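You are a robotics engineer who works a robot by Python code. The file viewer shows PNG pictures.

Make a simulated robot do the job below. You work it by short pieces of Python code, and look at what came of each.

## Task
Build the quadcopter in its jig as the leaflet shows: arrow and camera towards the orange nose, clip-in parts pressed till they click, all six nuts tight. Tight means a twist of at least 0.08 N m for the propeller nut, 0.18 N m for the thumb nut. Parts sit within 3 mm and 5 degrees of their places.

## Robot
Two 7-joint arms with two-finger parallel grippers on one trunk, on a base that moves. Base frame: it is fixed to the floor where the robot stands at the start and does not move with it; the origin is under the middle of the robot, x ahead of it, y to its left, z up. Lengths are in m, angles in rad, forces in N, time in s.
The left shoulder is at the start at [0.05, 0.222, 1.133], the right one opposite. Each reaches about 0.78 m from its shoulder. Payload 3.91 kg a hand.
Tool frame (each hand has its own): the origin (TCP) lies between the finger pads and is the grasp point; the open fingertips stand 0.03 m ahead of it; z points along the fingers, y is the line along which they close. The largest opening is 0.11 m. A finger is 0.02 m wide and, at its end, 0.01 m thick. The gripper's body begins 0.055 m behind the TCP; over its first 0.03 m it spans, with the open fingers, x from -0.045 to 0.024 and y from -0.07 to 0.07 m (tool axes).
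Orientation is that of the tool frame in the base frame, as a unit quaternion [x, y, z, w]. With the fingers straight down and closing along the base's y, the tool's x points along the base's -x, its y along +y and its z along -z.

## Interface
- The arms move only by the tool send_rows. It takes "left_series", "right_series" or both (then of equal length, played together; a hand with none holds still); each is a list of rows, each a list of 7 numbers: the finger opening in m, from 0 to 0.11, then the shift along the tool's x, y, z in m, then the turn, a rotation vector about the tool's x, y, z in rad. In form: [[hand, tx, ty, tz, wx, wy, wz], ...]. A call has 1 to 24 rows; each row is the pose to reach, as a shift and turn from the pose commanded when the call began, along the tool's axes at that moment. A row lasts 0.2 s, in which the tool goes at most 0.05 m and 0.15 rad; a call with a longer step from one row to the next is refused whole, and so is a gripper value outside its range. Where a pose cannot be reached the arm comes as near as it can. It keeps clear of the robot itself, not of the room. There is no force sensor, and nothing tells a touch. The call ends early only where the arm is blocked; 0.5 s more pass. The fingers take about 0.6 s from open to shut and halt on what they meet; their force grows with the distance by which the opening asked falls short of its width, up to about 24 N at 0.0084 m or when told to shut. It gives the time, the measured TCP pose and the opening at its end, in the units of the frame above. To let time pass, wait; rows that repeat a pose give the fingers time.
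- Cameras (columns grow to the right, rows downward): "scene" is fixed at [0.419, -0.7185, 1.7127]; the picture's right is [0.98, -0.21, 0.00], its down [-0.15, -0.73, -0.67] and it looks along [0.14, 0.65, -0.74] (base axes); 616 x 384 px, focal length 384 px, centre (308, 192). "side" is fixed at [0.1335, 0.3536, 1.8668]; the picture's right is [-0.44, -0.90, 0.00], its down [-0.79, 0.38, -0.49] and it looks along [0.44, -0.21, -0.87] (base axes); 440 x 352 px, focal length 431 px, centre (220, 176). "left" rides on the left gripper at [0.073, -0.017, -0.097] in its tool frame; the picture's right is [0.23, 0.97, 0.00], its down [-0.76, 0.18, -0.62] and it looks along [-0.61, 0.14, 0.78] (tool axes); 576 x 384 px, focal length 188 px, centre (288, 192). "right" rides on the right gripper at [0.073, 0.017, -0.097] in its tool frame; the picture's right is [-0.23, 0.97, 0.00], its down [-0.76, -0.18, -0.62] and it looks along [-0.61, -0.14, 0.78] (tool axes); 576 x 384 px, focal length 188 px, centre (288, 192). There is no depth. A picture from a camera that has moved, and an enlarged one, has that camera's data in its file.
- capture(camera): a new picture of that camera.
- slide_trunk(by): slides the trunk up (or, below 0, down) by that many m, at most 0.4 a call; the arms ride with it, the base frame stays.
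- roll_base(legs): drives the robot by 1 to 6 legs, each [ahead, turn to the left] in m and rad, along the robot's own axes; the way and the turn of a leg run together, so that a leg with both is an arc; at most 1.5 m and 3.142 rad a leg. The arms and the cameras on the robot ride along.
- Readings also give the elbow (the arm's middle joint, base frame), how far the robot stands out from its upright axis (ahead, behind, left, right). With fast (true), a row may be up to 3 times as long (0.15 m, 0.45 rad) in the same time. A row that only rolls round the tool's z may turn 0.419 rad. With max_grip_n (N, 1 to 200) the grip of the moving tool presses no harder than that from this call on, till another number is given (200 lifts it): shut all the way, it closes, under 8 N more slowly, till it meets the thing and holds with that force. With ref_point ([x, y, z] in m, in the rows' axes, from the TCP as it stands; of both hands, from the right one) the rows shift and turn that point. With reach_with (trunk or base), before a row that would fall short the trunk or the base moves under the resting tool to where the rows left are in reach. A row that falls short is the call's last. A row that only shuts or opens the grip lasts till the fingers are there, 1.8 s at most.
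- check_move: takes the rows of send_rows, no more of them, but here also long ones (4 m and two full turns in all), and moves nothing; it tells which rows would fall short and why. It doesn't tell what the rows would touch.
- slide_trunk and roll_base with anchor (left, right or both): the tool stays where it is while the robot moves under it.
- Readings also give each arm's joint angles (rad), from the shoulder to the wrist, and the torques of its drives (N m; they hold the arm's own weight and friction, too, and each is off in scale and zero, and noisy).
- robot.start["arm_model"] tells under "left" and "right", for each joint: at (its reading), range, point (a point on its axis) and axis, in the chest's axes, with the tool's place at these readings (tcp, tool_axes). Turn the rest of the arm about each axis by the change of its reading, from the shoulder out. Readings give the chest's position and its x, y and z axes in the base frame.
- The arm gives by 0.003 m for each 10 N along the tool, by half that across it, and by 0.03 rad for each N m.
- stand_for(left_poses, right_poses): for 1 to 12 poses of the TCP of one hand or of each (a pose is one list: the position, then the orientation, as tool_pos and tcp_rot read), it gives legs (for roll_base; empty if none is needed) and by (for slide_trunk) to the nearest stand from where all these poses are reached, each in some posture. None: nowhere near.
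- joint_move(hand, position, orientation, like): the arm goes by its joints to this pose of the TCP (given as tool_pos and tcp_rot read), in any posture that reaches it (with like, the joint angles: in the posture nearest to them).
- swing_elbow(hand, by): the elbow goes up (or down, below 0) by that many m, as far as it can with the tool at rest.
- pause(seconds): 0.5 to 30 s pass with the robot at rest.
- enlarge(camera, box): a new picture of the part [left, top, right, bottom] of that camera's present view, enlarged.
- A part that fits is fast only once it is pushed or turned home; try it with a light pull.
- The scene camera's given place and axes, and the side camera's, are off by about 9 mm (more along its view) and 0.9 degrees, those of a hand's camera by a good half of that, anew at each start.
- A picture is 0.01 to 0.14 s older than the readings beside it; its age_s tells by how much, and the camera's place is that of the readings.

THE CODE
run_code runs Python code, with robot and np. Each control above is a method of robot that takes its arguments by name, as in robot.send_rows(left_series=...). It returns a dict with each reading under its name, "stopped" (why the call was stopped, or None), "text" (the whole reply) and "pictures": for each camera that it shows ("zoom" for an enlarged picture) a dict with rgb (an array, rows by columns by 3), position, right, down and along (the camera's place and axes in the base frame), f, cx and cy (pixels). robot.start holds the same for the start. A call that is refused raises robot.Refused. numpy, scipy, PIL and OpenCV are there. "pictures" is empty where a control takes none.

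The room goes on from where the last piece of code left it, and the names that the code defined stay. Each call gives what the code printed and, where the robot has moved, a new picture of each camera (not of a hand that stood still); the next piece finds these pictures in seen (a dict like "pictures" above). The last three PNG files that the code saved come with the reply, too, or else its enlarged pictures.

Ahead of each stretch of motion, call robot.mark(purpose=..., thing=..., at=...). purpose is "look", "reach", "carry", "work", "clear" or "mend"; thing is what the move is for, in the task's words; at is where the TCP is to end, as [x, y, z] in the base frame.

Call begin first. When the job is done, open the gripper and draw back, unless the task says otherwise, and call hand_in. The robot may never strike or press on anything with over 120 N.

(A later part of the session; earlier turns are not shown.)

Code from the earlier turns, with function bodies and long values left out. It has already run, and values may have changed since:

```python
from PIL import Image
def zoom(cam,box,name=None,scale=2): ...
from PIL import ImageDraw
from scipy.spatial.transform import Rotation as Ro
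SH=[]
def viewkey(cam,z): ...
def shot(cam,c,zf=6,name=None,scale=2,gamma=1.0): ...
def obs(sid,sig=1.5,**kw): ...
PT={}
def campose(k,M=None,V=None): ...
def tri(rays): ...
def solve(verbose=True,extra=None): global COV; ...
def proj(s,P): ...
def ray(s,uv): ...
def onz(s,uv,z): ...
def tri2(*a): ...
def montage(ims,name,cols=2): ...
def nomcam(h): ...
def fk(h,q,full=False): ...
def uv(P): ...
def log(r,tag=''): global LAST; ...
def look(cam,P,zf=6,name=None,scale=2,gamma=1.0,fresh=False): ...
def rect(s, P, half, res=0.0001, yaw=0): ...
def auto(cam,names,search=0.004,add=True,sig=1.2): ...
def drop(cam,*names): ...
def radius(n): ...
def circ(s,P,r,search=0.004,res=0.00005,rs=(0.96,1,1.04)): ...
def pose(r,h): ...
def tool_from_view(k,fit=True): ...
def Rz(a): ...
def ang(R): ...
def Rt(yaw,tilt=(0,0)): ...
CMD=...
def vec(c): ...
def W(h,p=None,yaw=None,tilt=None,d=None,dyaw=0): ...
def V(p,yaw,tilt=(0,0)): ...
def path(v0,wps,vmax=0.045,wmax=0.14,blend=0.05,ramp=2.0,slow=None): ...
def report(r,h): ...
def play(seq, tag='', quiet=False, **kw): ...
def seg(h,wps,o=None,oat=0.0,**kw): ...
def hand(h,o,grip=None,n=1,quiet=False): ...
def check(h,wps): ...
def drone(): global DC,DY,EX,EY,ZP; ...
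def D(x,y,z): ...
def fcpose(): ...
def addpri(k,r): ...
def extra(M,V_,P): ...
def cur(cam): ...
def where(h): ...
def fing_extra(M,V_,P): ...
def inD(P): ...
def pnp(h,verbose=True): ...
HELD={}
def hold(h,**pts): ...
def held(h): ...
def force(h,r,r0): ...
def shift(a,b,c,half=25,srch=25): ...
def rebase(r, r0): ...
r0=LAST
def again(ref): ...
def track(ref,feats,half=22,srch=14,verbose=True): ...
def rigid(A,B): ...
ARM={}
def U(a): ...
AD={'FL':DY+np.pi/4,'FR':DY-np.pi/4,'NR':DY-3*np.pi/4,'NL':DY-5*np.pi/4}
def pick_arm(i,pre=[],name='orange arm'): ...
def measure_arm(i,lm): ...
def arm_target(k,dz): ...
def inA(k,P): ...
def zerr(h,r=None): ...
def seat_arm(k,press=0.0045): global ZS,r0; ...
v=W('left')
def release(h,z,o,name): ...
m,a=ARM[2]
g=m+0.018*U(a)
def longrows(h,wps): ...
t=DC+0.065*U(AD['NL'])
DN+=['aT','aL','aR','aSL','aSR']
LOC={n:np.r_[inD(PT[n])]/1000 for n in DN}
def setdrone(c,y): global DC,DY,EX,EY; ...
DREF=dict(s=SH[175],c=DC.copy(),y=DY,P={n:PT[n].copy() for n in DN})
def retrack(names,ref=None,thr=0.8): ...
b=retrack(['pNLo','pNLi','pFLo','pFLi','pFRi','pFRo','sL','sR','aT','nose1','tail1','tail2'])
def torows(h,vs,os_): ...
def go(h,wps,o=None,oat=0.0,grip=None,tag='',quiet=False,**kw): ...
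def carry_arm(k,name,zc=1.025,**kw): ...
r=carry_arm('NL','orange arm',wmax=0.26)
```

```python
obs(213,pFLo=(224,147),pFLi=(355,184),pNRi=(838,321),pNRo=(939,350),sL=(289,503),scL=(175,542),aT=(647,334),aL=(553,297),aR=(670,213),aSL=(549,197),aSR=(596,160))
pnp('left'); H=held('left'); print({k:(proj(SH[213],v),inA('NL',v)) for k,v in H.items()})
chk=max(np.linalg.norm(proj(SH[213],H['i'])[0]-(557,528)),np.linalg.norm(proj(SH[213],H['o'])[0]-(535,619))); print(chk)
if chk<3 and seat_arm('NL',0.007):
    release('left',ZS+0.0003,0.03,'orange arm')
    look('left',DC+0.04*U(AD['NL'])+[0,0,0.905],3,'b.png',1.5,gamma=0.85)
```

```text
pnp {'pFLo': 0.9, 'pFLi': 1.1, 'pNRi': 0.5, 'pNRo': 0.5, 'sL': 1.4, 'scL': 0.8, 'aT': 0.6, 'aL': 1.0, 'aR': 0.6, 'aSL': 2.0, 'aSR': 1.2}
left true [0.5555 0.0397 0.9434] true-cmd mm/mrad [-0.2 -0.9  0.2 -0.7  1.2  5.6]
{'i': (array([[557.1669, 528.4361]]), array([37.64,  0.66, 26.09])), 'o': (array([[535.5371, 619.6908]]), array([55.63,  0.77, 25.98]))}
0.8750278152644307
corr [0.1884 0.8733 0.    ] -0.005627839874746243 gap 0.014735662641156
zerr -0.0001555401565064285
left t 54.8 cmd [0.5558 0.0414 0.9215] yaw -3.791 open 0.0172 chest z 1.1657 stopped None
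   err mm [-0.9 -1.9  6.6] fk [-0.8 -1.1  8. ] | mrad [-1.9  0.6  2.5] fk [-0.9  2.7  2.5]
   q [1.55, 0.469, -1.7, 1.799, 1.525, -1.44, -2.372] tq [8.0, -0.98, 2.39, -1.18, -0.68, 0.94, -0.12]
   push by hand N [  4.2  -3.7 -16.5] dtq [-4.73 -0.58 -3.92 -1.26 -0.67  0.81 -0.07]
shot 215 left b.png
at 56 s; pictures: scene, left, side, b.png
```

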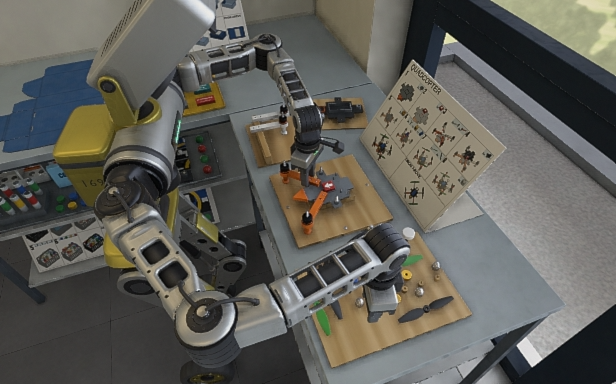

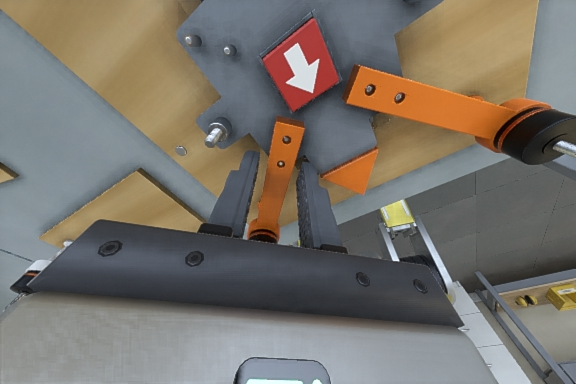

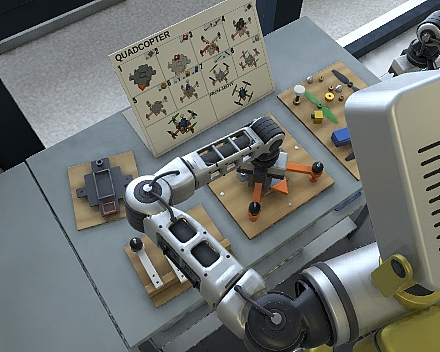

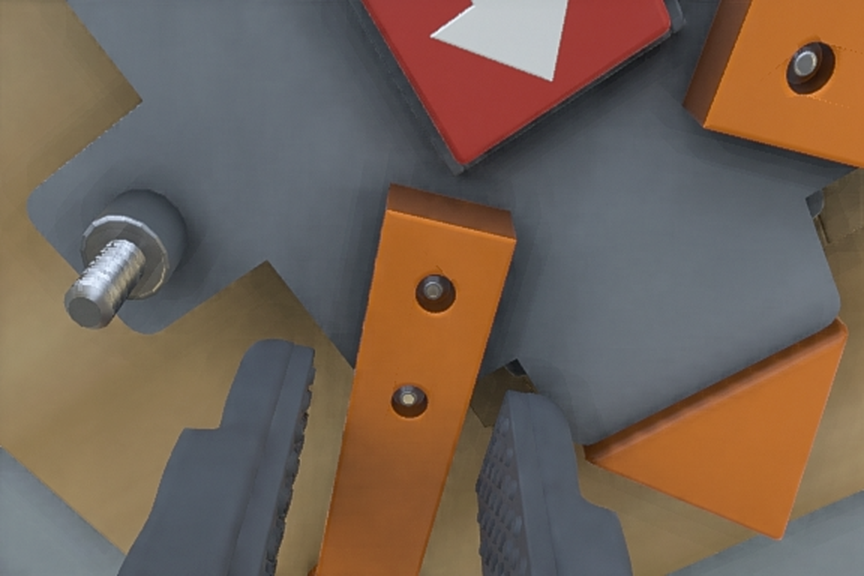

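```python
def pick_arm(i,pre=[],name='orange arm',**kw):
    m,a=ARM[i]; g=m+0.018*U(a)
    robot.mark(purpose='reach',thing=name,at=[g[0],g[1],0.925])
    go('left',pre+[V([g[0],g[1],1.0],a),V([g[0],g[1],0.925],a)],o=0.034,oat=0.2,slow=(0.015,0.015),quiet=True,blend=0.04,**kw)
    hand('left',0.0,grip=200)
pick_arm(3,[W('left',d=[0,0,0.08])],'white arm',wmax=0.26)
b=retrack(['pFLo','pFLi','pFRi','pFRo','sL','sR','aT','nose1','tail1','tail2'])
measure_arm(3,['A4i','A4o'])
if abs(LAST['left_opening']-0.0173)<0.001:
    r=carry_arm('FR','white arm',zc=1.035)
    look('left',DC+0.02*U(AD['FR'])+[0,0,0.905],1.9,'b.png',gamma=0.85)
```

```text
left t 60.8 cmd [0.4497 0.3097 0.925 ] yaw 0.104 open 0.0173 chest z 1.1616 stopped None
   err mm [-0.8 -0.4 -0.3] fk [ 0.  -0.4 -0.4] | mrad [ 4.2 -3.8  1.5] fk [ 2.7 -5.5  2.5]
   q [1.648, 1.562, -1.85, 2.372, 1.419, -1.429, 1.011] tq [5.06, -1.43, 4.71, 0.63, 0.01, 0.09, -0.09]
   pFLo [ 0.32 -0.7 ] 0.98;   pFLi [ 0.26 -0.75] 0.96;   pFRi [ 0.18 -0.67] 0.95;   pFRo [ 0.18 -0.59] 0.95;   sL [ 0.34 -0.67] 0.97;   sR [ 0.11 -0.59] 0.98;   aT [ 0.21 -0.62] 0.99;   nose1 [ 0.15 -0.38] 0.9;   tail1 [ 0.16 -0.74] 0.92;   tail2 [ 0.31 -0.75] 0.97;
drone [0.6079 0.0025 0.    ] 8.89370842855721
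pnp {'A4i': 0.2, 'A4o': 0.2}
left true [0.4492 0.3092 0.9252] true-cmd mm/mrad [-0.5 -0.5  0.2  4.5 -4.3  1.4]
{'i': array([26.5 , -0.41, 21.43]), 'o': array([ 8.47, -0.27, 21.52])} 0.018031955922453297
[ 0.6602 -0.0353  0.943   0.      0.     -0.6378]
left t 64.5 cmd [ 0.6602 -0.0353  0.943 ] yaw -0.638 open 0.0173 chest z 1.1594 stopped None
   err mm [-1.5 -2.2 -0.4] fk [-0.  -2.  -0.1] | mrad [0.6 1.9 1.2] fk [-1.4  2.9  2.9]
   q [1.607, 0.084, -1.735, 1.091, 1.681, -1.445, 0.445] tq [15.73, -0.57, 5.34, -0.54, 0.04, 0.06, -0.04]
shot 223 left b.png
at 64 s; pictures: scene, left, side, a.png, b.png
```

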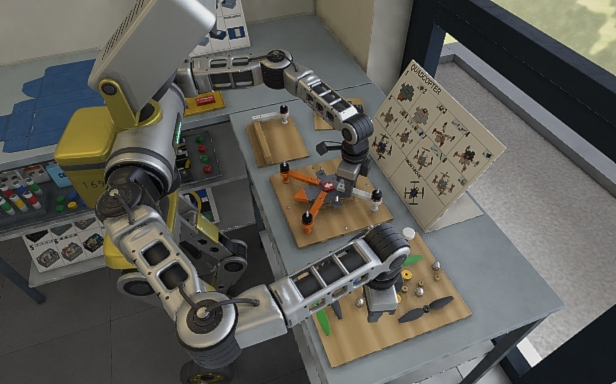

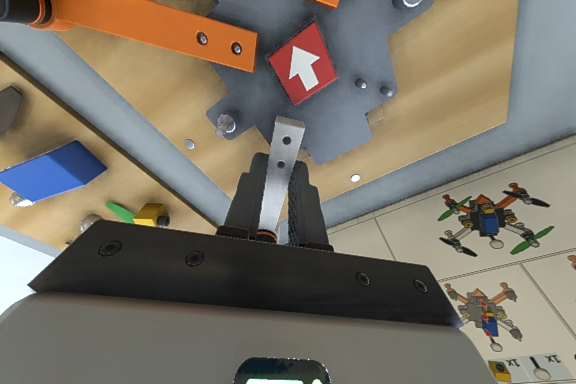

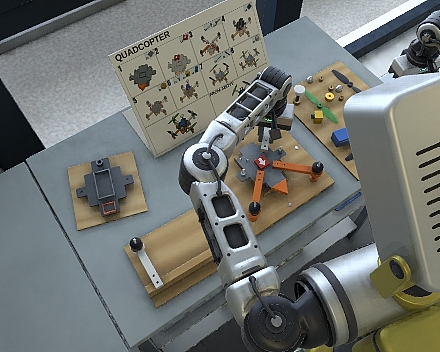

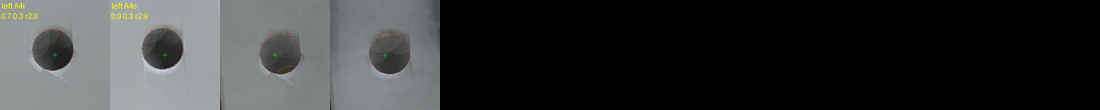

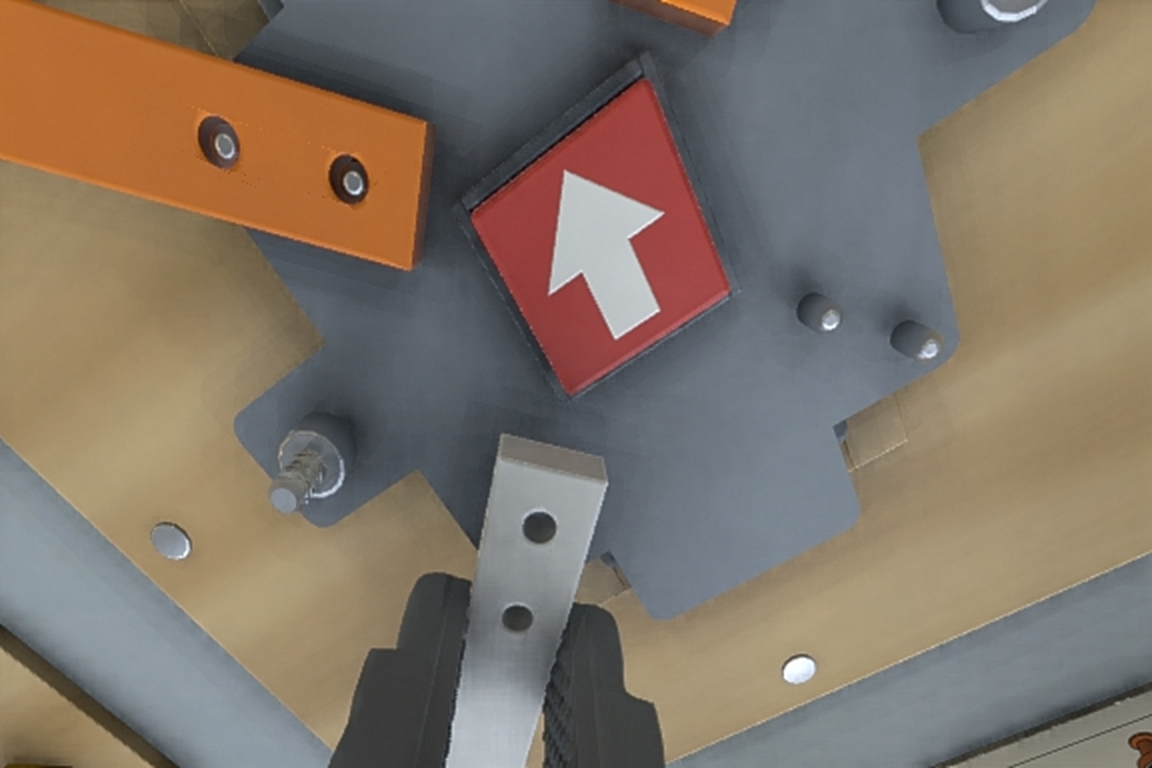

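```python
obs(223,pNRo=(224,146),pNRi=(352,183),pFLi=(830,319),pFLo=(930,349),sR=(284,499),scR=(170,539),scF=(799,668),aT=(565,169),aL=(665,213),aR=(548,295),aSL=(660,311),aSR=(616,339))
pnp('left'); H=held('left'); print({k:(proj(SH[223],v),inA('FR',v)) for k,v in H.items()})
chk=max(np.linalg.norm(proj(SH[223],H['i'])[0]-(539,527)),np.linalg.norm(proj(SH[223],H['o'])[0]-(517,618))); print(chk)
if chk<3 and seat_arm('FR',0.007):
    release('left',ZS+0.0003,0.03,'white arm')
    look('left',DC+0.04*U(AD['FR'])+[0,0,0.905],3,'b.png',1.5,gamma=0.85)
```

```text
pnp {'pNRo': 0.7, 'pNRi': 1.3, 'pFLi': 1.1, 'pFLo': 1.2, 'sR': 0.1, 'scR': 1.0, 'scF': 0.6, 'aT': 0.7, 'aL': 1.0, 'aR': 0.6, 'aSL': 0.6, 'aSR': 1.0}
left true [ 0.6598 -0.0367  0.9436] true-cmd mm/mrad [-0.3 -1.4  0.6  2.   1.1  2.4]
{'i': (array([[538.8729, 526.9885]]), array([38.5 , -1.4 , 26.46])), 'o': (array([[516.8816, 617.8988]]), array([56.53, -1.36, 26.33]))}
0.15575538388729862
corr [0.3708 1.3829 0.    ] -0.0023951471491070464 gap 0.015094263976678679
zerr -0.0005012942548900945
left t 66.7 cmd [ 0.6605 -0.0339  0.9209] yaw -0.640 open 0.0173 chest z 1.1616 stopped None
   err mm [ 1.2 -1.9  7. ] fk [-0.4 -0.5  9.4] | mrad [-1.9 -5.7  5.5] fk [-1.2 -4.2  6.8]
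   q [1.578, 0.086, -1.742, 1.086, 1.655, -1.421, 0.443] tq [7.63, 0.3, 1.41, -0.41, 0.17, -0.03, -0.15]
   push by hand N [ -0.4   0.4 -16.1] dtq [-8.1   0.87 -3.93  0.13  0.13 -0.09 -0.11]
shot 225 left b.png
at 68 s; pictures: scene, left, side, b.png
```

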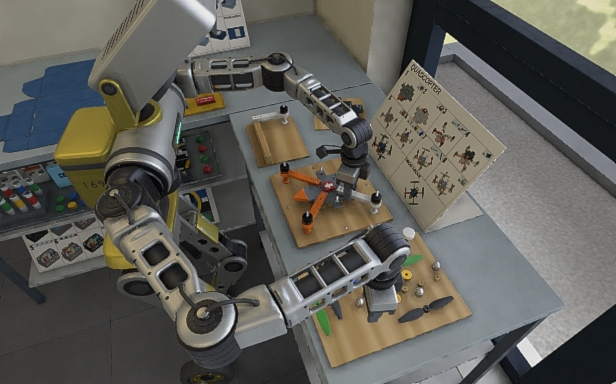

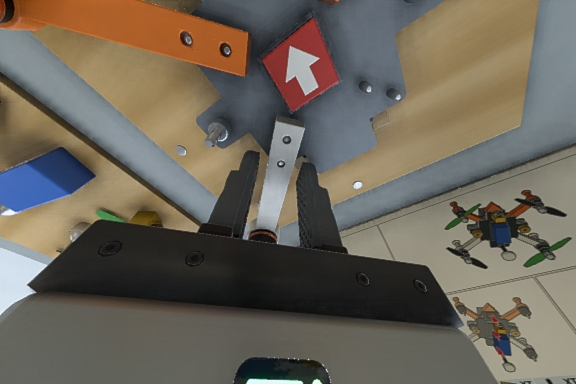

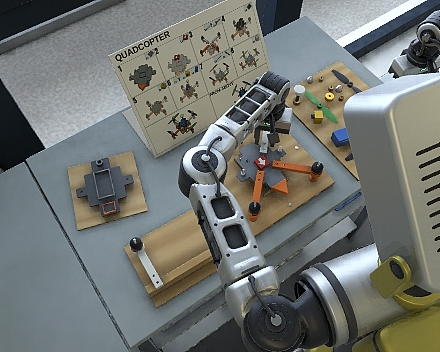

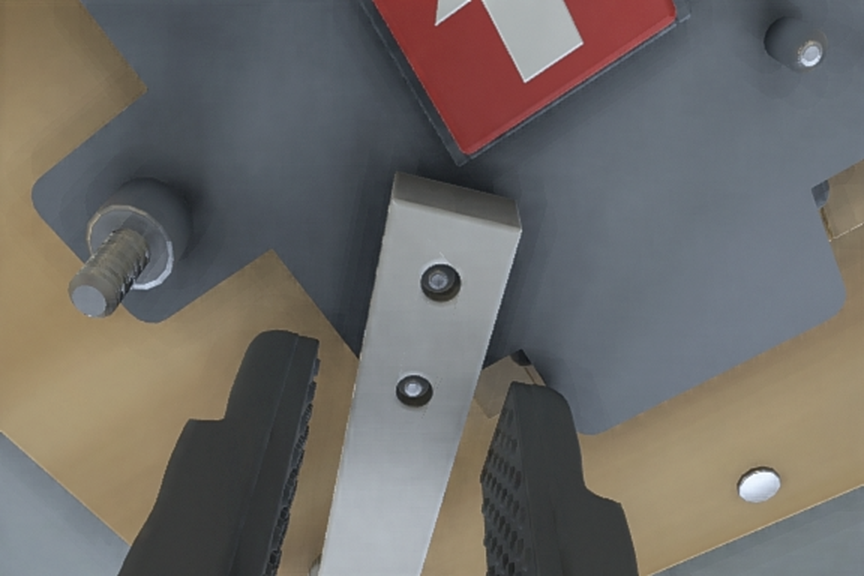

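```python
pick_arm(4,[W('left',d=[0,0,0.08])],'white arm')
b=retrack(['pFLo','pFLi','sL','sR','aT','nose1','tail1','tail2'])
measure_arm(4,['scL'])
if abs(LAST['left_opening']-0.0173)<0.001:
    r=carry_arm('FL','white arm',zc=1.02)
    look('left',DC+0.02*U(AD['FL'])+[0,0,0.905],1.9,'b.png',gamma=0.85)
```

```text
left t 71.7 cmd [0.4611 0.3653 0.925 ] yaw 0.108 open 0.0174 chest z 1.1609 stopped None
   err mm [ 0.9 -1.7 -0.4] fk [ 0.2 -0.7  0.3] | mrad [-2.1  1.9  1.8] fk [-2.7 -1.1 -0.9]
   q [1.669, 1.676, -1.841, 2.243, 1.456, -1.44, 0.766] tq [4.27, -0.82, 4.88, 0.56, -0.04, 0.03, -0.12]
   pFLo [ 0.32 -0.23] 0.96;   pFLi [ 0.32 -0.3 ] 0.93;   sL [ 0.22 -0.47] 0.95;   sR [ 0.67 -0.27] 0.91;   aT [ 0.44 -0.33] 0.99;   nose1 [ 0.37 -0.74] 0.89;   tail1 [ 0.17 -0.05] 0.91;   tail2 [0.42 0.  ] 0.94;
drone [0.6081 0.0028 0.    ] 9.217806903136227
pnp {'scL': 0.0}
left true [0.4609 0.3644 0.9252] true-cmd mm/mrad [-0.2 -0.9  0.2 -0.1  1.8 -0.4]
{'i': array([26.69, -0.61, 21.56]), 'o': array([ 8.69, -0.36, 21.53])} 0.01800298956551867
[0.6458 0.0554 0.9431 0.     0.     0.9322]
left t 74.8 cmd [0.6458 0.0554 0.9431] yaw 0.932 open 0.0174 chest z 1.1611 stopped None
   err mm [ 0.8 -0.4  0.1] fk [ 0.9 -0.3 -1. ] | mrad [-6.3 -0.9  4.1] fk [-6.1 -0.2  4.1]
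   q [1.641, 0.401, -1.772, 1.428, 1.663, -1.403, 2.032] tq [14.24, -0.22, 5.76, -0.87, -0.09, 0.21, -0.1]
shot 232 left b.png
at 75 s; pictures: scene, left, side, a.png, b.png
```

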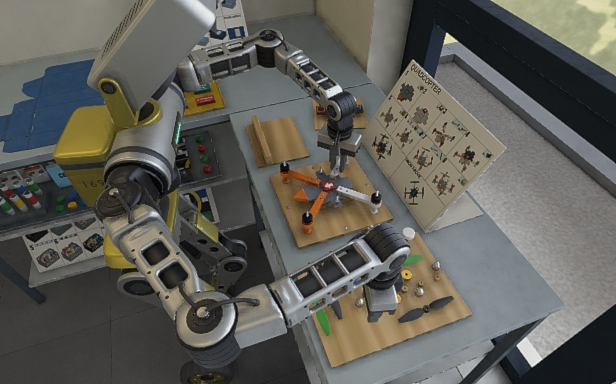

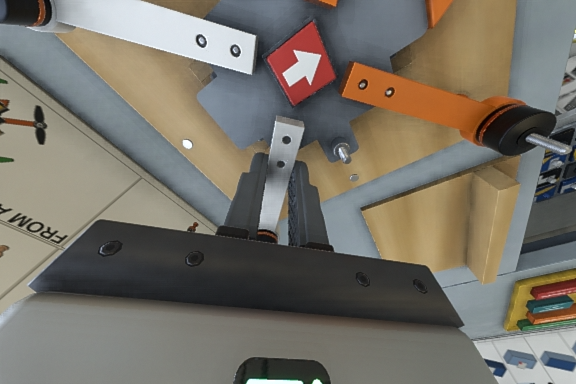

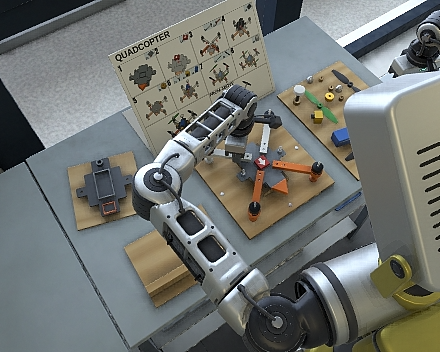

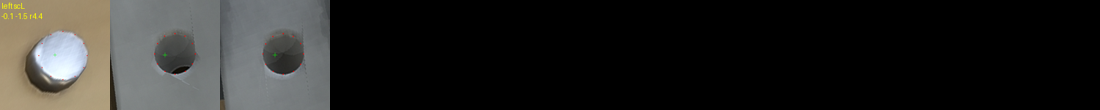

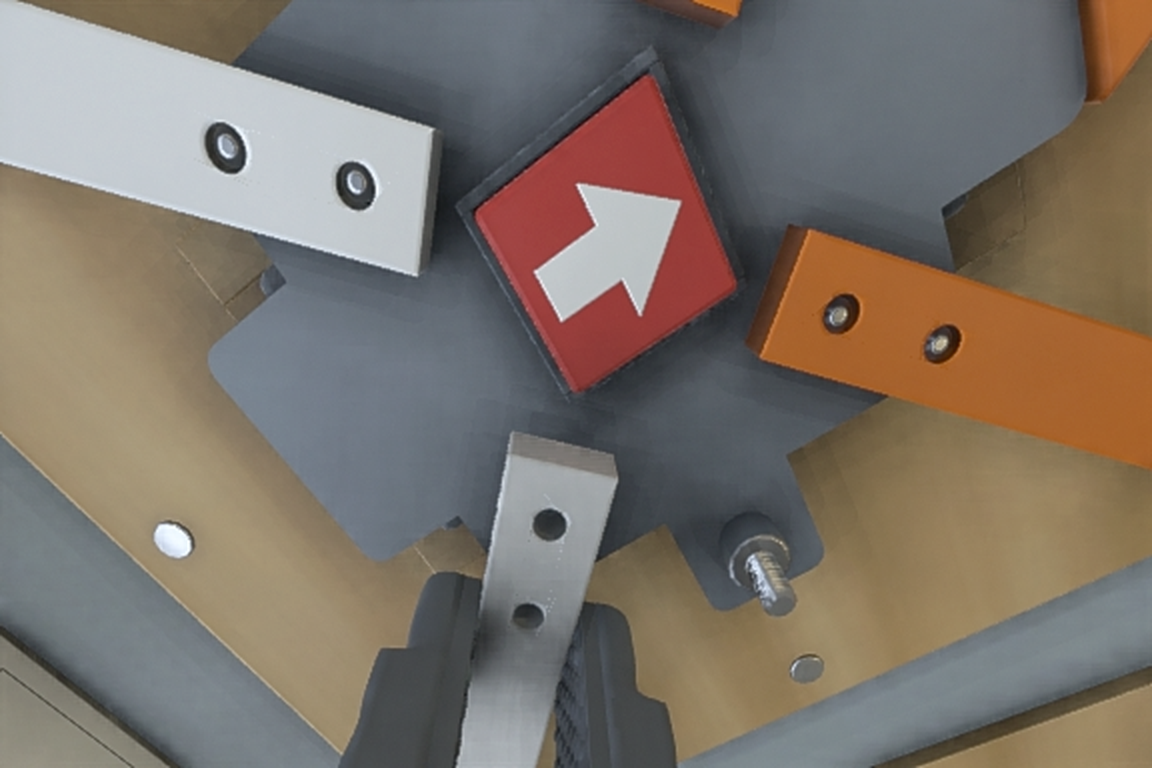

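```python
obs(232,pFRo=(227,146),pFRi=(356,183),pNLi=(840,314),pNLo=(940,343),sL=(780,603),scF=(173,539),scL=(806,668),aT=(682,201),aL=(640,316),aR=(576,182),aSL=(561,321),aSR=(533,271))
pnp('left'); H=held('left'); print({k:(proj(SH[232],v),inA('FL',v)) for k,v in H.items()})
chk=max(np.linalg.norm(proj(SH[232],H['i'])[0]-(549,524)),np.linalg.norm(proj(SH[232],H['o'])[0]-(528,616))); print(chk)
if chk<3 and seat_arm('FL',0.007):
    release('left',ZS+0.0003,0.03,'white arm')
    look('left',DC+0.04*U(AD['FL'])+[0,0,0.905],3,'b.png',1.5,gamma=0.85)
TC=(PT['tL']+PT['tR'])/2; d=PT['tL']-PT['tR']; TY=np.arctan2(d[1],d[0])-np.pi/2; print(TC,np.degrees(TY))
def inT(P): return np.round(1000*Rz(-TY)@(np.array(P)-TC),2)
for n in['tL','tR','tA','bNR','bNL','bFL','bFR','cNR','cNL','cFL','cFR']: print(n,inT(PT[n]))
zt=TC[2]
print('outline',[inT(onz(SH[13],u,zt)) for u in[(246,421),(273,545),(443,680),(725,603),(821,394),(792,270),(621,143),(233,340),(110,500),(620,830)]])
print('tray inner',[inT(onz(SH[13],u,PT['bNR'][2])) for u in[(376,223),(586,167),(664,528),(450,587)]])
print('cam inner',[inT(onz(SH[13],u,PT['cNR'][2])) for u in[(510,693),(663,653),(688,767),(534,811)]])
print('thickness',inT(tri2((13,(274,553)),(8,(734,501)))[0]))
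```

```text
pnp {'pFRo': 1.0, 'pFRi': 1.1, 'pNLi': 1.9, 'pNLo': 0.4, 'sL': 2.2, 'scF': 0.7, 'scL': 1.0, 'aT': 0.9, 'aL': 0.7, 'aR': 1.4, 'aSL': 1.1, 'aSR': 0.2}
left true [0.6463 0.0551 0.9435] true-cmd mm/mrad [ 0.6 -0.3  0.4 -5.2 -0.3  3.3]
{'i': (array([[549.1284, 524.176 ]]), array([37.99, -0.8 , 26.32])), 'o': (array([[527.7461, 616.0293]]), array([55.99, -0.74, 26.28]))}
0.25562874493711624
corr [-0.5721  0.4254  0.    ] -0.0033338987152156108 gap 0.014997767984041621
zerr 3.5650783602236835e-05
left t 77.2 cmd [0.6452 0.0559 0.9211] yaw 0.929 open 0.0174 chest z 1.1601 stopped None
   err mm [-0.4 -1.9  6.8] fk [ 1.1 -1.2  7.4] | mrad [-0.  -4.5 -2.4] fk [-0.7 -3.9 -1. ]
   q [1.635, 0.393, -1.808, 1.424, 1.66, -1.368, 2.026] tq [7.74, -1.21, 2.07, 0.67, 0.08, 0.67, -0.02]
   push by hand N [  0.   -2.7 -14.8] dtq [-6.5  -0.99 -3.69  1.54  0.17  0.46  0.08]
shot 234 left b.png
[0.7403 0.3918 0.8714] -8.140343043864007
tL [-0.   60.02  0.  ]
tR [  0.   -60.02  -0.  ]
tA [68.03 -0.14 12.08]
bNR [-40.46 -21.2   12.09]
bNL [-40.61  20.78  12.1 ]
bFL [40.46 21.05 12.05]
bFR [ 40.09 -21.56  12.06]
cNR [-81.7  -15.4    4.71]
cNL [-81.73  15.46   4.74]
cFL [-54.35  15.39   4.73]
cFR [-54.55 -15.52   4.72]
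outline [array([12.22, 48.45,  0.  ]), array([-13.46,  47.83,   0.  ]), array([-48.14,  24.27,   0.  ]), array([-48.39, -24.48,   0.  ]), array([-13.23, -48.36,   0.  ]), array([ 12.89, -48.45,   0.  ]), array([ 47.99, -24.43,   0.  ]), array([29.05, 48.09,  0.  ]), array([ 3.93, 73.4 ,  0.  ]), array([-85.14,   0.62,   0.  ])]
tray inner [array([37.14, 18.32, 12.09]), array([ 37.14, -18.9 ,  12.09]), array([-37.77, -18.57,  12.09]), array([-37.78,  18.25,  12.09])]
cam inner [array([-56.66,  13.11,   4.71]), array([-57.15, -13.08,   4.71]), array([-79.57, -13.08,   4.71]), array([-79.69,  13.15,   4.71])]
thickness [-15.18  47.97   0.  ]
at 78 s; pictures: scene, left, side, b.png
```

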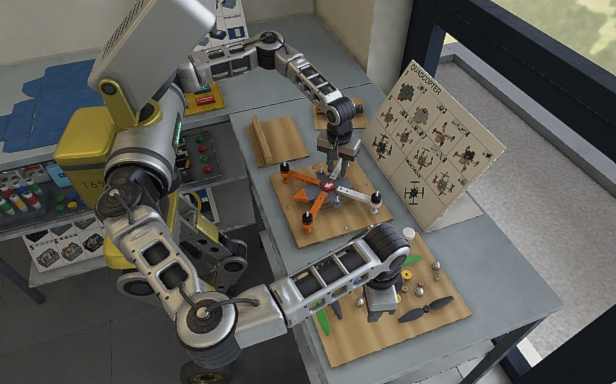

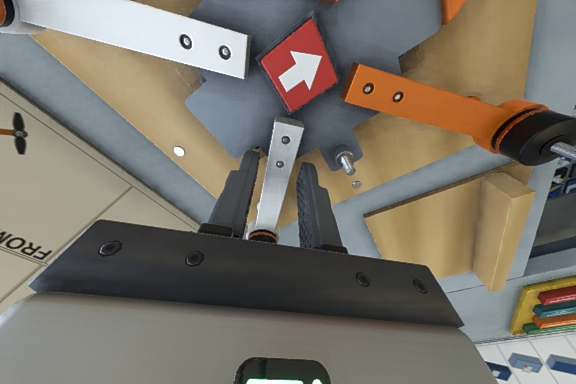

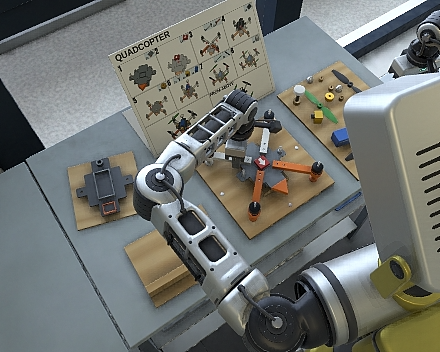

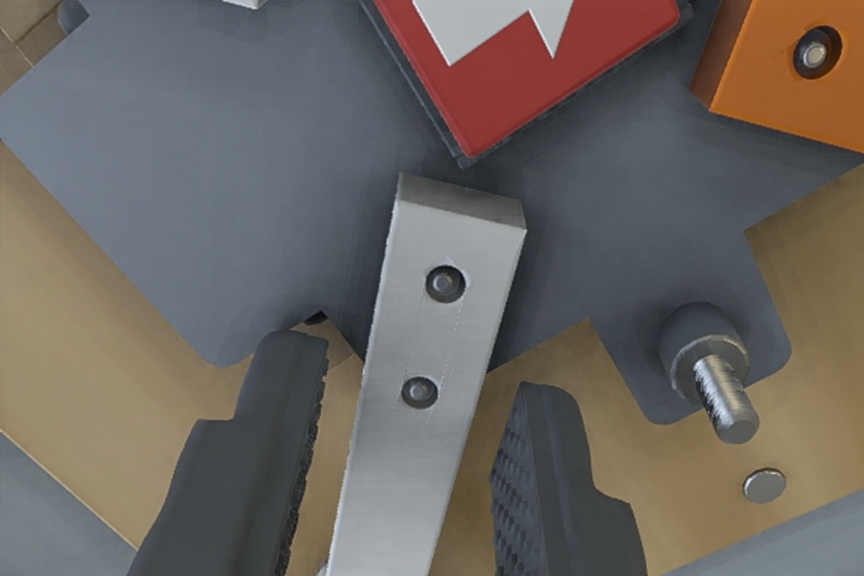

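```python
ref=SH[151]
fe={'pFLo':(236,400),'pFLi':(339,412),'sL':(282,562),'pNLi':(526,655),'pNLo':(511,745),'ear1':(177,640),'ear2':(256,735),'cv1':(376,670),'cv2':(611,746),'cv3':(835,605),'cr':(926,535),'nose1':(911,696),'nose2':(698,830),'tail':(216,268),'cl':(497,805),'fl':(181,428),'pNRi':(770,510)}
for sid in(154,155,156):
    A=[];y=[]
    for n,c in fe.items():
        s=shift(ref,SH[sid],c,20,10)
        if s[2]<0.8: continue
        P=onz(ref,c,ZP+(0.028 if n=='sL' else 0.01 if n[:2]=='pF' else 0)); J=[]
        for dP in[np.array([1.,0,0]),np.array([0,1.,0])]+[np.cross(a,P-D(0,0,ZP)) for a in(EX,EY,np.array([0,0,1.]))]:
            J.append((proj(ref,P+dP*1e-3)[0]-proj(ref,P)[0]))
        A.append(np.array(J).T); y.append(s[:2])
    A=np.concatenate(A); y=np.concatenate(y); x=np.linalg.lstsq(A,y,rcond=None)[0]; e=y-A@x
    print(sid,len(y)//2,'dx dy mm, roll pitch yaw mrad',np.round(x,2),'sd',np.round(e.std()*np.sqrt(np.diag(np.linalg.inv(A.T@A))),2))
```

```text
154 17 dx dy mm, roll pitch yaw mrad [-0.52  0.06 -0.79  0.67 -0.42] sd [0.04 0.04 1.72 1.64 0.81]
155 17 dx dy mm, roll pitch yaw mrad [-0.49 -0.   -0.11 -3.74  0.12] sd [0.03 0.03 1.39 1.32 0.66]
156 16 dx dy mm, roll pitch yaw mrad [-0.39 -0.14  1.97 -4.78  0.4 ] sd [0.02 0.02 1.01 0.96 0.47]
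at 78 s; pictures: none, as the robot has not moved
```

```python
g=TC+[0,0,0.032]
check('left',[W('left',d=[0,0,0.08]),V([g[0],g[1],0.99],TY),V(g,TY)])
robot.mark(purpose='reach',thing='top plate',at=list(g))
go('left',[W('left',d=[0,0,0.08]),V([g[0],g[1],0.99],TY),V(g,TY)],o=0.06,oat=0.3,slow=(0.015,0.015),quiet=True,blend=0.04)
hand('left',0.0,grip=200)
look('left',TC,1.7,'a.png',gamma=0.7)
b=retrack(['sL','sR','aT','nose1','nose2','tail1','tail2']); b['im'].save('b.png')
```

```text
every row is in reach
left t 82.2 cmd [0.7403 0.3918 0.9034] yaw -0.142 open 0.0421 chest z 1.164 stopped None
   err mm [0.9 0.3 0.2] fk [-0.4  0.6 -1.7] | mrad [0. 0. 2.] fk [-1.1  0.3  2. ]
   q [1.471, 0.75, -1.674, 0.749, 1.648, -1.401, -0.061] tq [14.26, 0.73, 3.93, -0.51, 0.03, 0.1, -0.08]
shot 236 left a.png
   sL [ 0.   -0.25] 0.97;   sR [ 0.57 -0.22] 0.91;   aT [ 0.27 -0.38] 0.99;   nose1 [ 0.29 -0.73] 0.94;   nose2 [0.11 0.06] 0.71;   tail1 [1.46 3.98] 0.65;   tail2 [0.2  0.07] 0.94;
drone [0.608  0.0029 0.    ] 9.253967124413213
at 82 s; pictures: scene, left, side, a.png, b.png
```

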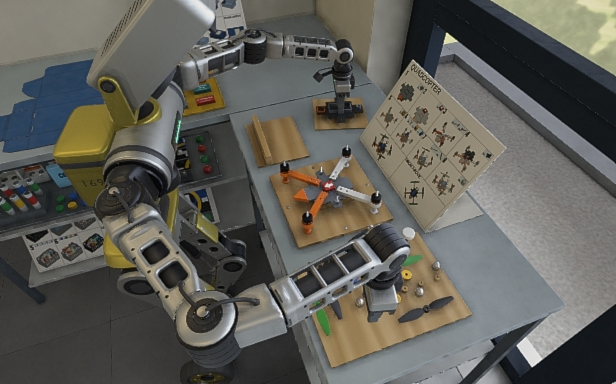

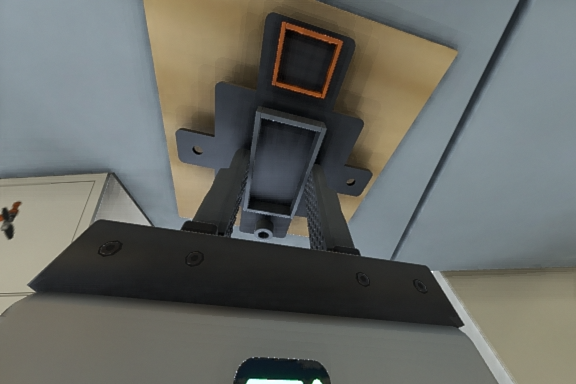

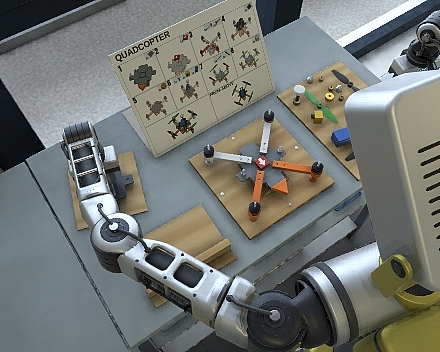

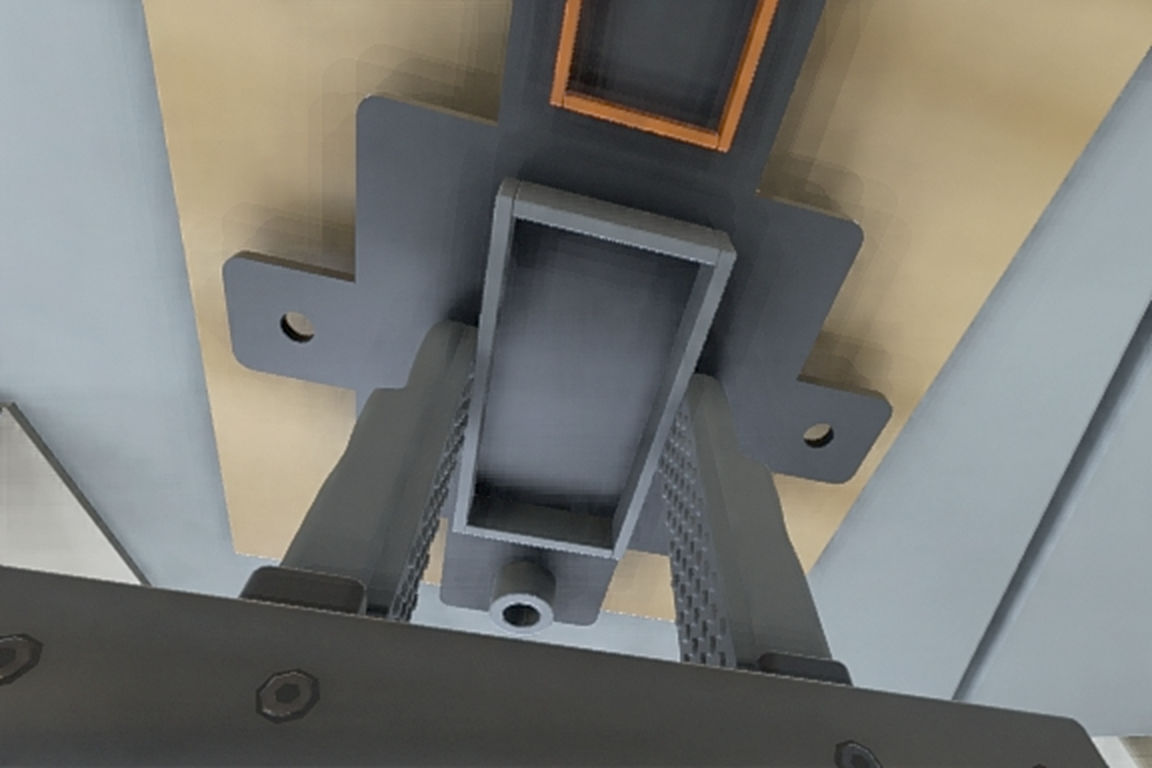

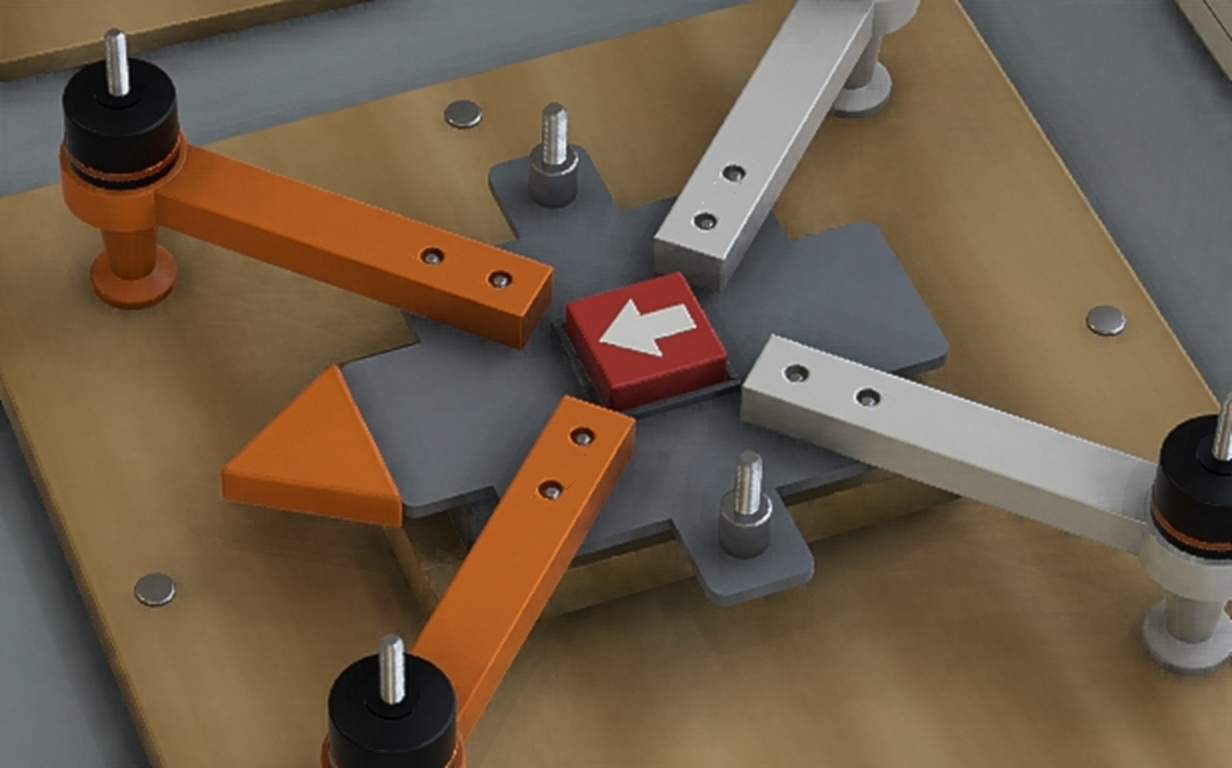

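```python
obs(236,tR=(297,327),tL=(818,435),tA=(520,614),bNR=(495,195),bNL=(737,254),bFL=(621,560),bFR=(452,531),cFR=(549,104),cFL=(727,153))
pnp('left'); TPN=['tL','tR','tA','bNR','bNL','bFL','bFR','cNR','cNL','cFL','cFR']
hold('left',**{n:PT[n] for n in TPN}); print({k:np.round(1000*v,1) for k,v in HELD['left'].items() if k[0]=='t'})
TLOC={n:inT(PT[n])/1000 for n in TPN}
def crop(s,P,half=50,k=2,marks=[]):
    u=proj(s,P)[0]; x,y=int(round(u[0]))-half,int(round(u[1]))-half
    im=s['im'].crop((x,y,x+2*half,y+2*half)).resize((2*half*k,2*half*k),Image.LANCZOS); d=ImageDraw.Draw(im)
    for Q in [P]+marks:
        c=(proj(s,Q)[0]-[x,y]+.5)*k-.5
        for a,b in((-9,-4),(4,9)): d.line([(c[0]+a,c[1]),(c[0]+b,c[1])],fill=(255,0,0)); d.line([(c[0],c[1]+a),(c[0],c[1]+b)],fill=(255,0,0))
    return im,(s['id'],x,y,k,half)
def patches(items,name='a.png',cols=4,half=50,k=3,gamma=1.0):
    # items: (cam, point); returns keys to turn montage pixels into shot pixels
    global PK; PK=[]; ims=[]
    for cam,P in items:
        s=look(cam,P,6,None,2,gamma); im,key=crop(s,np.array(P),half,k); ims.append(im); PK.append(key)
    montage(ims,name,cols); PK.append(cols)
def pk(u,v):
    cols=PK[-1]; w=2*PK[0][4]*PK[0][3]; i=int(v//w)*cols+int(u//w); sid,x,y,k,half=PK[i]
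    return sid,np.array([x+(u%w+.5)/k-.5,y+(v%w+.5)/k-.5])
MK=['NL','NR','FL','FR']
for k in MK: PT['m'+k]=DC+0.1402*U(AD[k])+[0,0,ZP+0.0505]
patches([(c,PT['m'+k]) for c in('scene','side') for k in MK])
```

```text
pnp {'tR': 0.6, 'tL': 0.9, 'tA': 0.9, 'bNR': 1.9, 'bNL': 2.4, 'bFL': 0.4, 'bFR': 0.1, 'cFR': 0.5, 'cFL': 0.6}
left true [0.7398 0.392  0.9034] true-cmd mm/mrad [-0.5  0.2 -0.  -0.9 -1.1  0.7]
{'tL': array([-0.6, 59.9, 31.9]), 'tR': array([ -0.5, -60.1,  32. ]), 'tA': array([-68.6,  -0.3,  20. ])}
at 82 s; pictures: a.png
```

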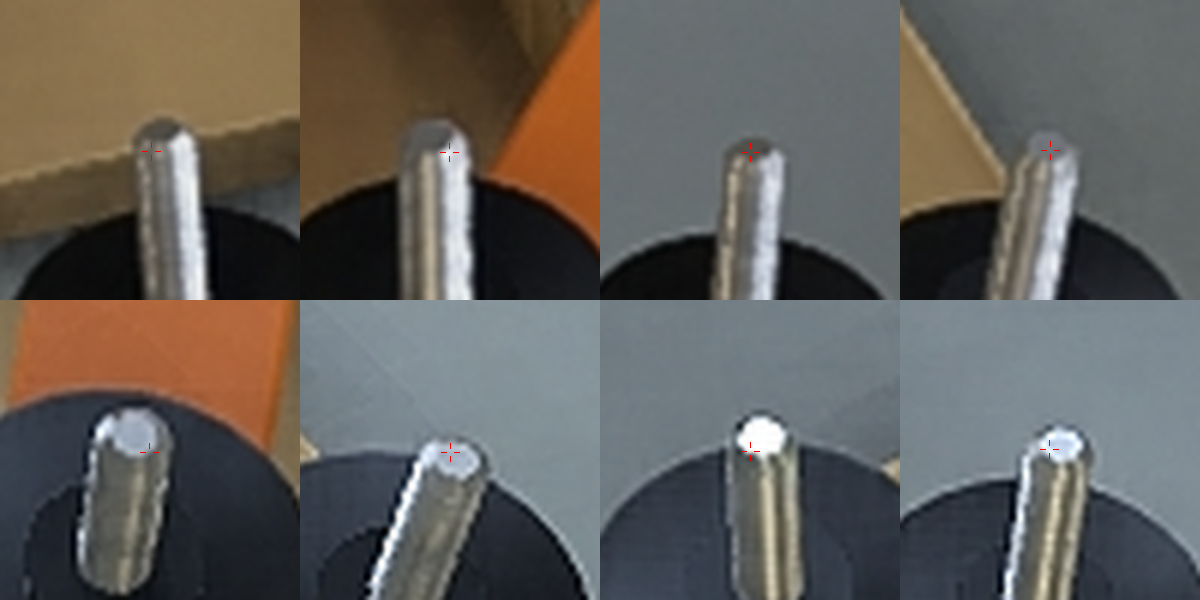

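```python
for k,a,b in zip(MK,[(163,131),(433,135),(753,150),(1052,144)],[(133,431),(453,458),(761,435),(1060,444)]):
    P,e=tri2(pk(*a),pk(*b)); PT['m'+k]=P; print(k,P,inA(k,P),e)
H=HELD['left']; mid=(H['tL']+H['tR'])/2; d=H['tL']-H['tR']; yaw=DY-np.arctan2(d[0],d[1])
T=D(0,0,ZP+0.0287+0.003+0.003); tg=V(T-Rt(yaw)@mid,yaw); print(tg)
robot.mark(purpose='carry',thing='top plate',at=[tg[0],tg[1],ZP+0.015+0.032])
r=go('left',[W('left',d=[0,0,0.115]),V([tg[0],tg[1],1.02],yaw),tg],blend=0.045,slow=(0.01,0.015))
look('left',D(-0.03,0,0.93),1.4,'a.png',gamma=0.75)
look('scene',D(0,0,0.925),6,'b.png',gamma=0.75)
```

```text
NL [0.4953 0.0854 0.9476] [139.62  -1.22  51.91] [0.3 0.3]
NR [ 0.525  -0.1101  0.9475] [140.18  -1.29  51.8 ] [0.1 0.1]
FL [0.6899 0.1158 0.9474] [139.48  -0.58  51.65] [0.6 0.7]
FR [ 0.7214 -0.0794  0.9473] [140.17  -0.55  51.6 ] [0.8 0.8]
[0.6074 0.0029 0.9624 0.     0.     0.1623]
left t 85.9 cmd [0.6074 0.0029 0.9624] yaw 0.162 open 0.0421 chest z 1.1606 stopped None
   err mm [ 1.7 -0.4 -1. ] fk [ 1.3 -1.3  0.8] | mrad [-4.3  3.7 -2.1] fk [-2.7  2.5 -5.3]
   q [1.686, 0.295, -1.752, 1.496, 1.696, -1.431, 1.422] tq [13.59, -0.2, 5.91, -0.83, -0.02, 0.06, -0.16]
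shot 247 left a.png
shot 248 scene b.png
at 86 s; pictures: scene, left, side, a.png, b.png
```

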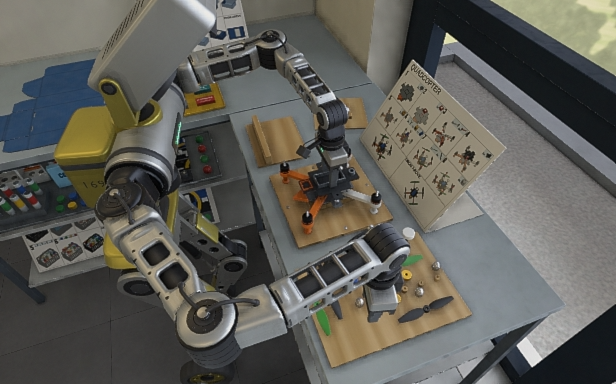

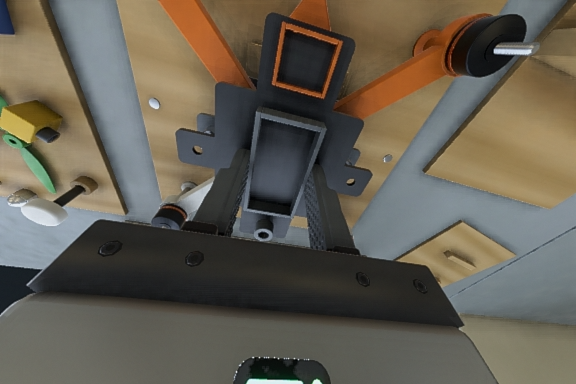

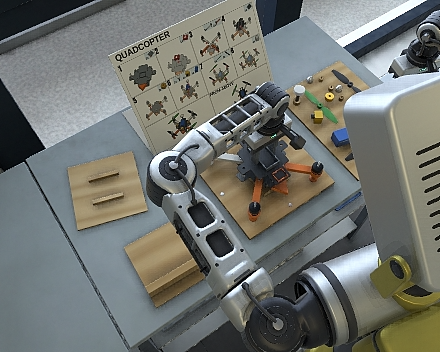

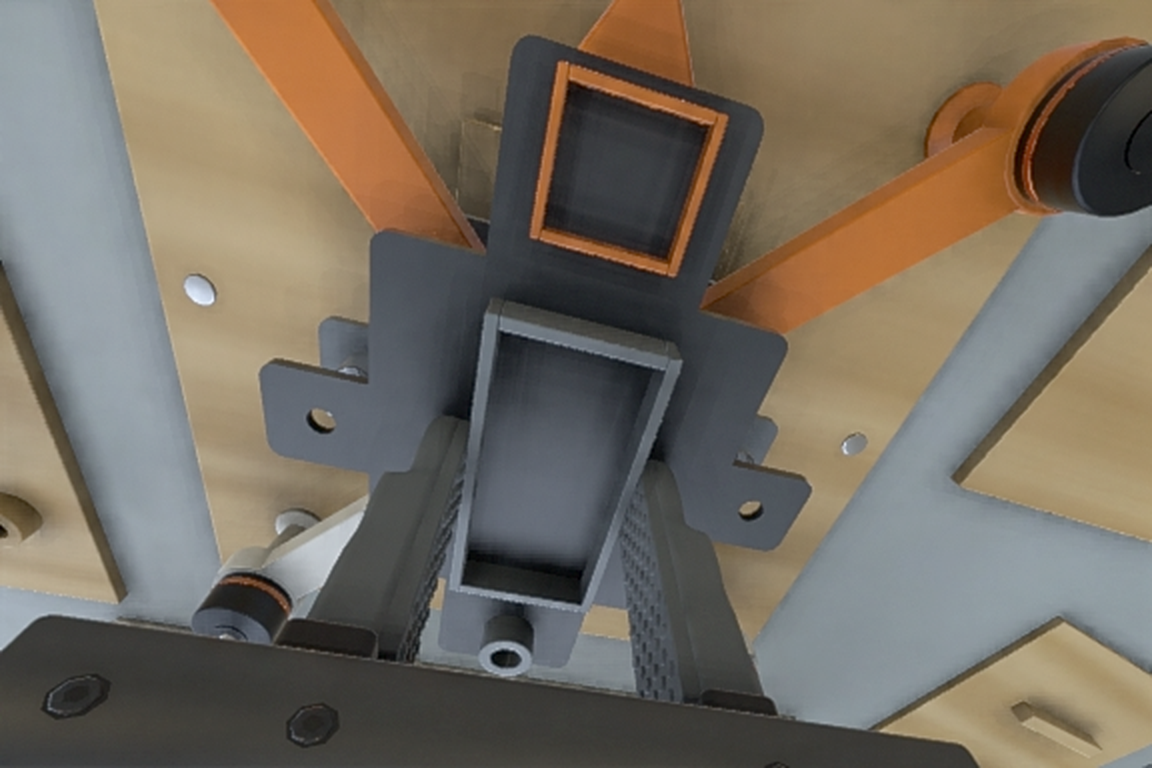

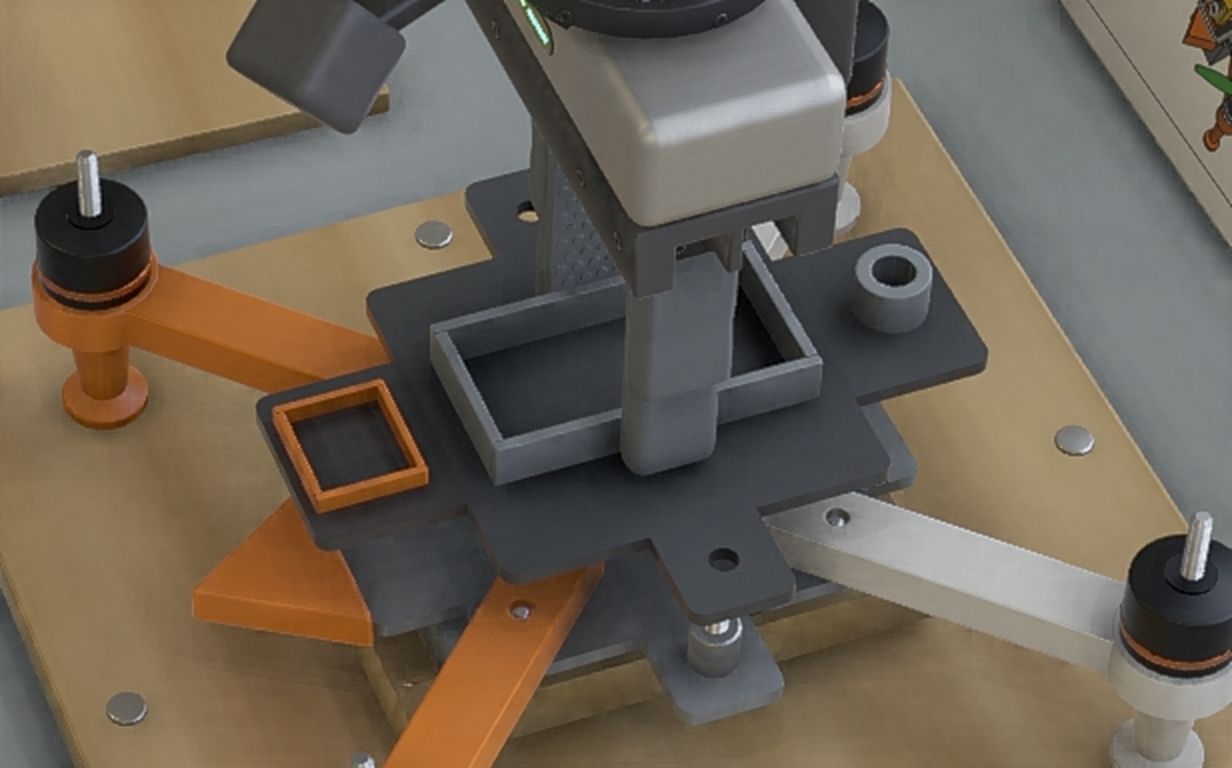

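```python
ims=auto('left',['scL','scR']); 
patches([('left',PT['mNL'])],'b.png',1,80,2)
s=SH[PK[0][0]]
pnp('left'); H=held('left')
for n,a,b in(('tR',(321,420),(723,559)),('tL',(750,509),(532,209)),('tA',(505,657),(893,269)),('cNR',(558,62),(317,502)),('cNL',(728,114),(272,409)),('cFR',(529,237),(428,470)),('cFL',(678,278),(384,379))):
    P,e=tri2((247,a),(248,b)); print(n,inD(H[n]),inD(P),e,inD(onz(SH[248],b,H[n][2])),np.round(proj(SH[247],H[n])[0]-a,1))
print(inD(PT['sL']),inD(PT['sR']))
```

```text
pnp {'scL': 0.3, 'scR': 0.1}
left true [0.6084 0.0024 0.9628] true-cmd mm/mrad [ 0.9 -0.5  0.4 -3.3  3.2 -4.5]
tR [  0.46 -60.73  35.17] [  0.19 -60.62  35.15] [0.9 1. ] [  0.41 -60.53  35.17] [-0.4  1.7]
tL [ 1.   59.3  34.94] [ 1.08 59.13 35.  ] [2.2 2.6] [ 1.7  59.78 34.94] [1.1 1.8]
tA [68.81 -1.13 46.8 ] [68.45 -1.1  47.03] [1.5 2.1] [68.99 -0.34 46.8 ] [0.3 1.5]
cNR [-81.01 -15.74  40.2 ] [-80.65 -15.83  39.86] [0.7 0.4] [-80.84 -16.08  40.2 ] [ 1.3 -3.5]
cNL [-80.9   15.12  40.17] [-80.79  14.9   40.14] [0.3 0.2] [-80.76  14.85  40.17] [ 1.3 -0.2]
cFR [-53.87 -15.98  40.07] [-53.85 -15.94  40.35] [0.1 0. ] [-53.77 -15.7   40.07] [-0.1 -0.5]
cFL [-53.52  14.93  40.02] [-53.09  15.89  38.8 ] [1.6 1.3] [-53.18  14.76  40.02] [-3.5 -0.6]
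[-0.01 60.04 28.76] [ -0.13 -59.95  28.74]
at 86 s; pictures: b.png
```

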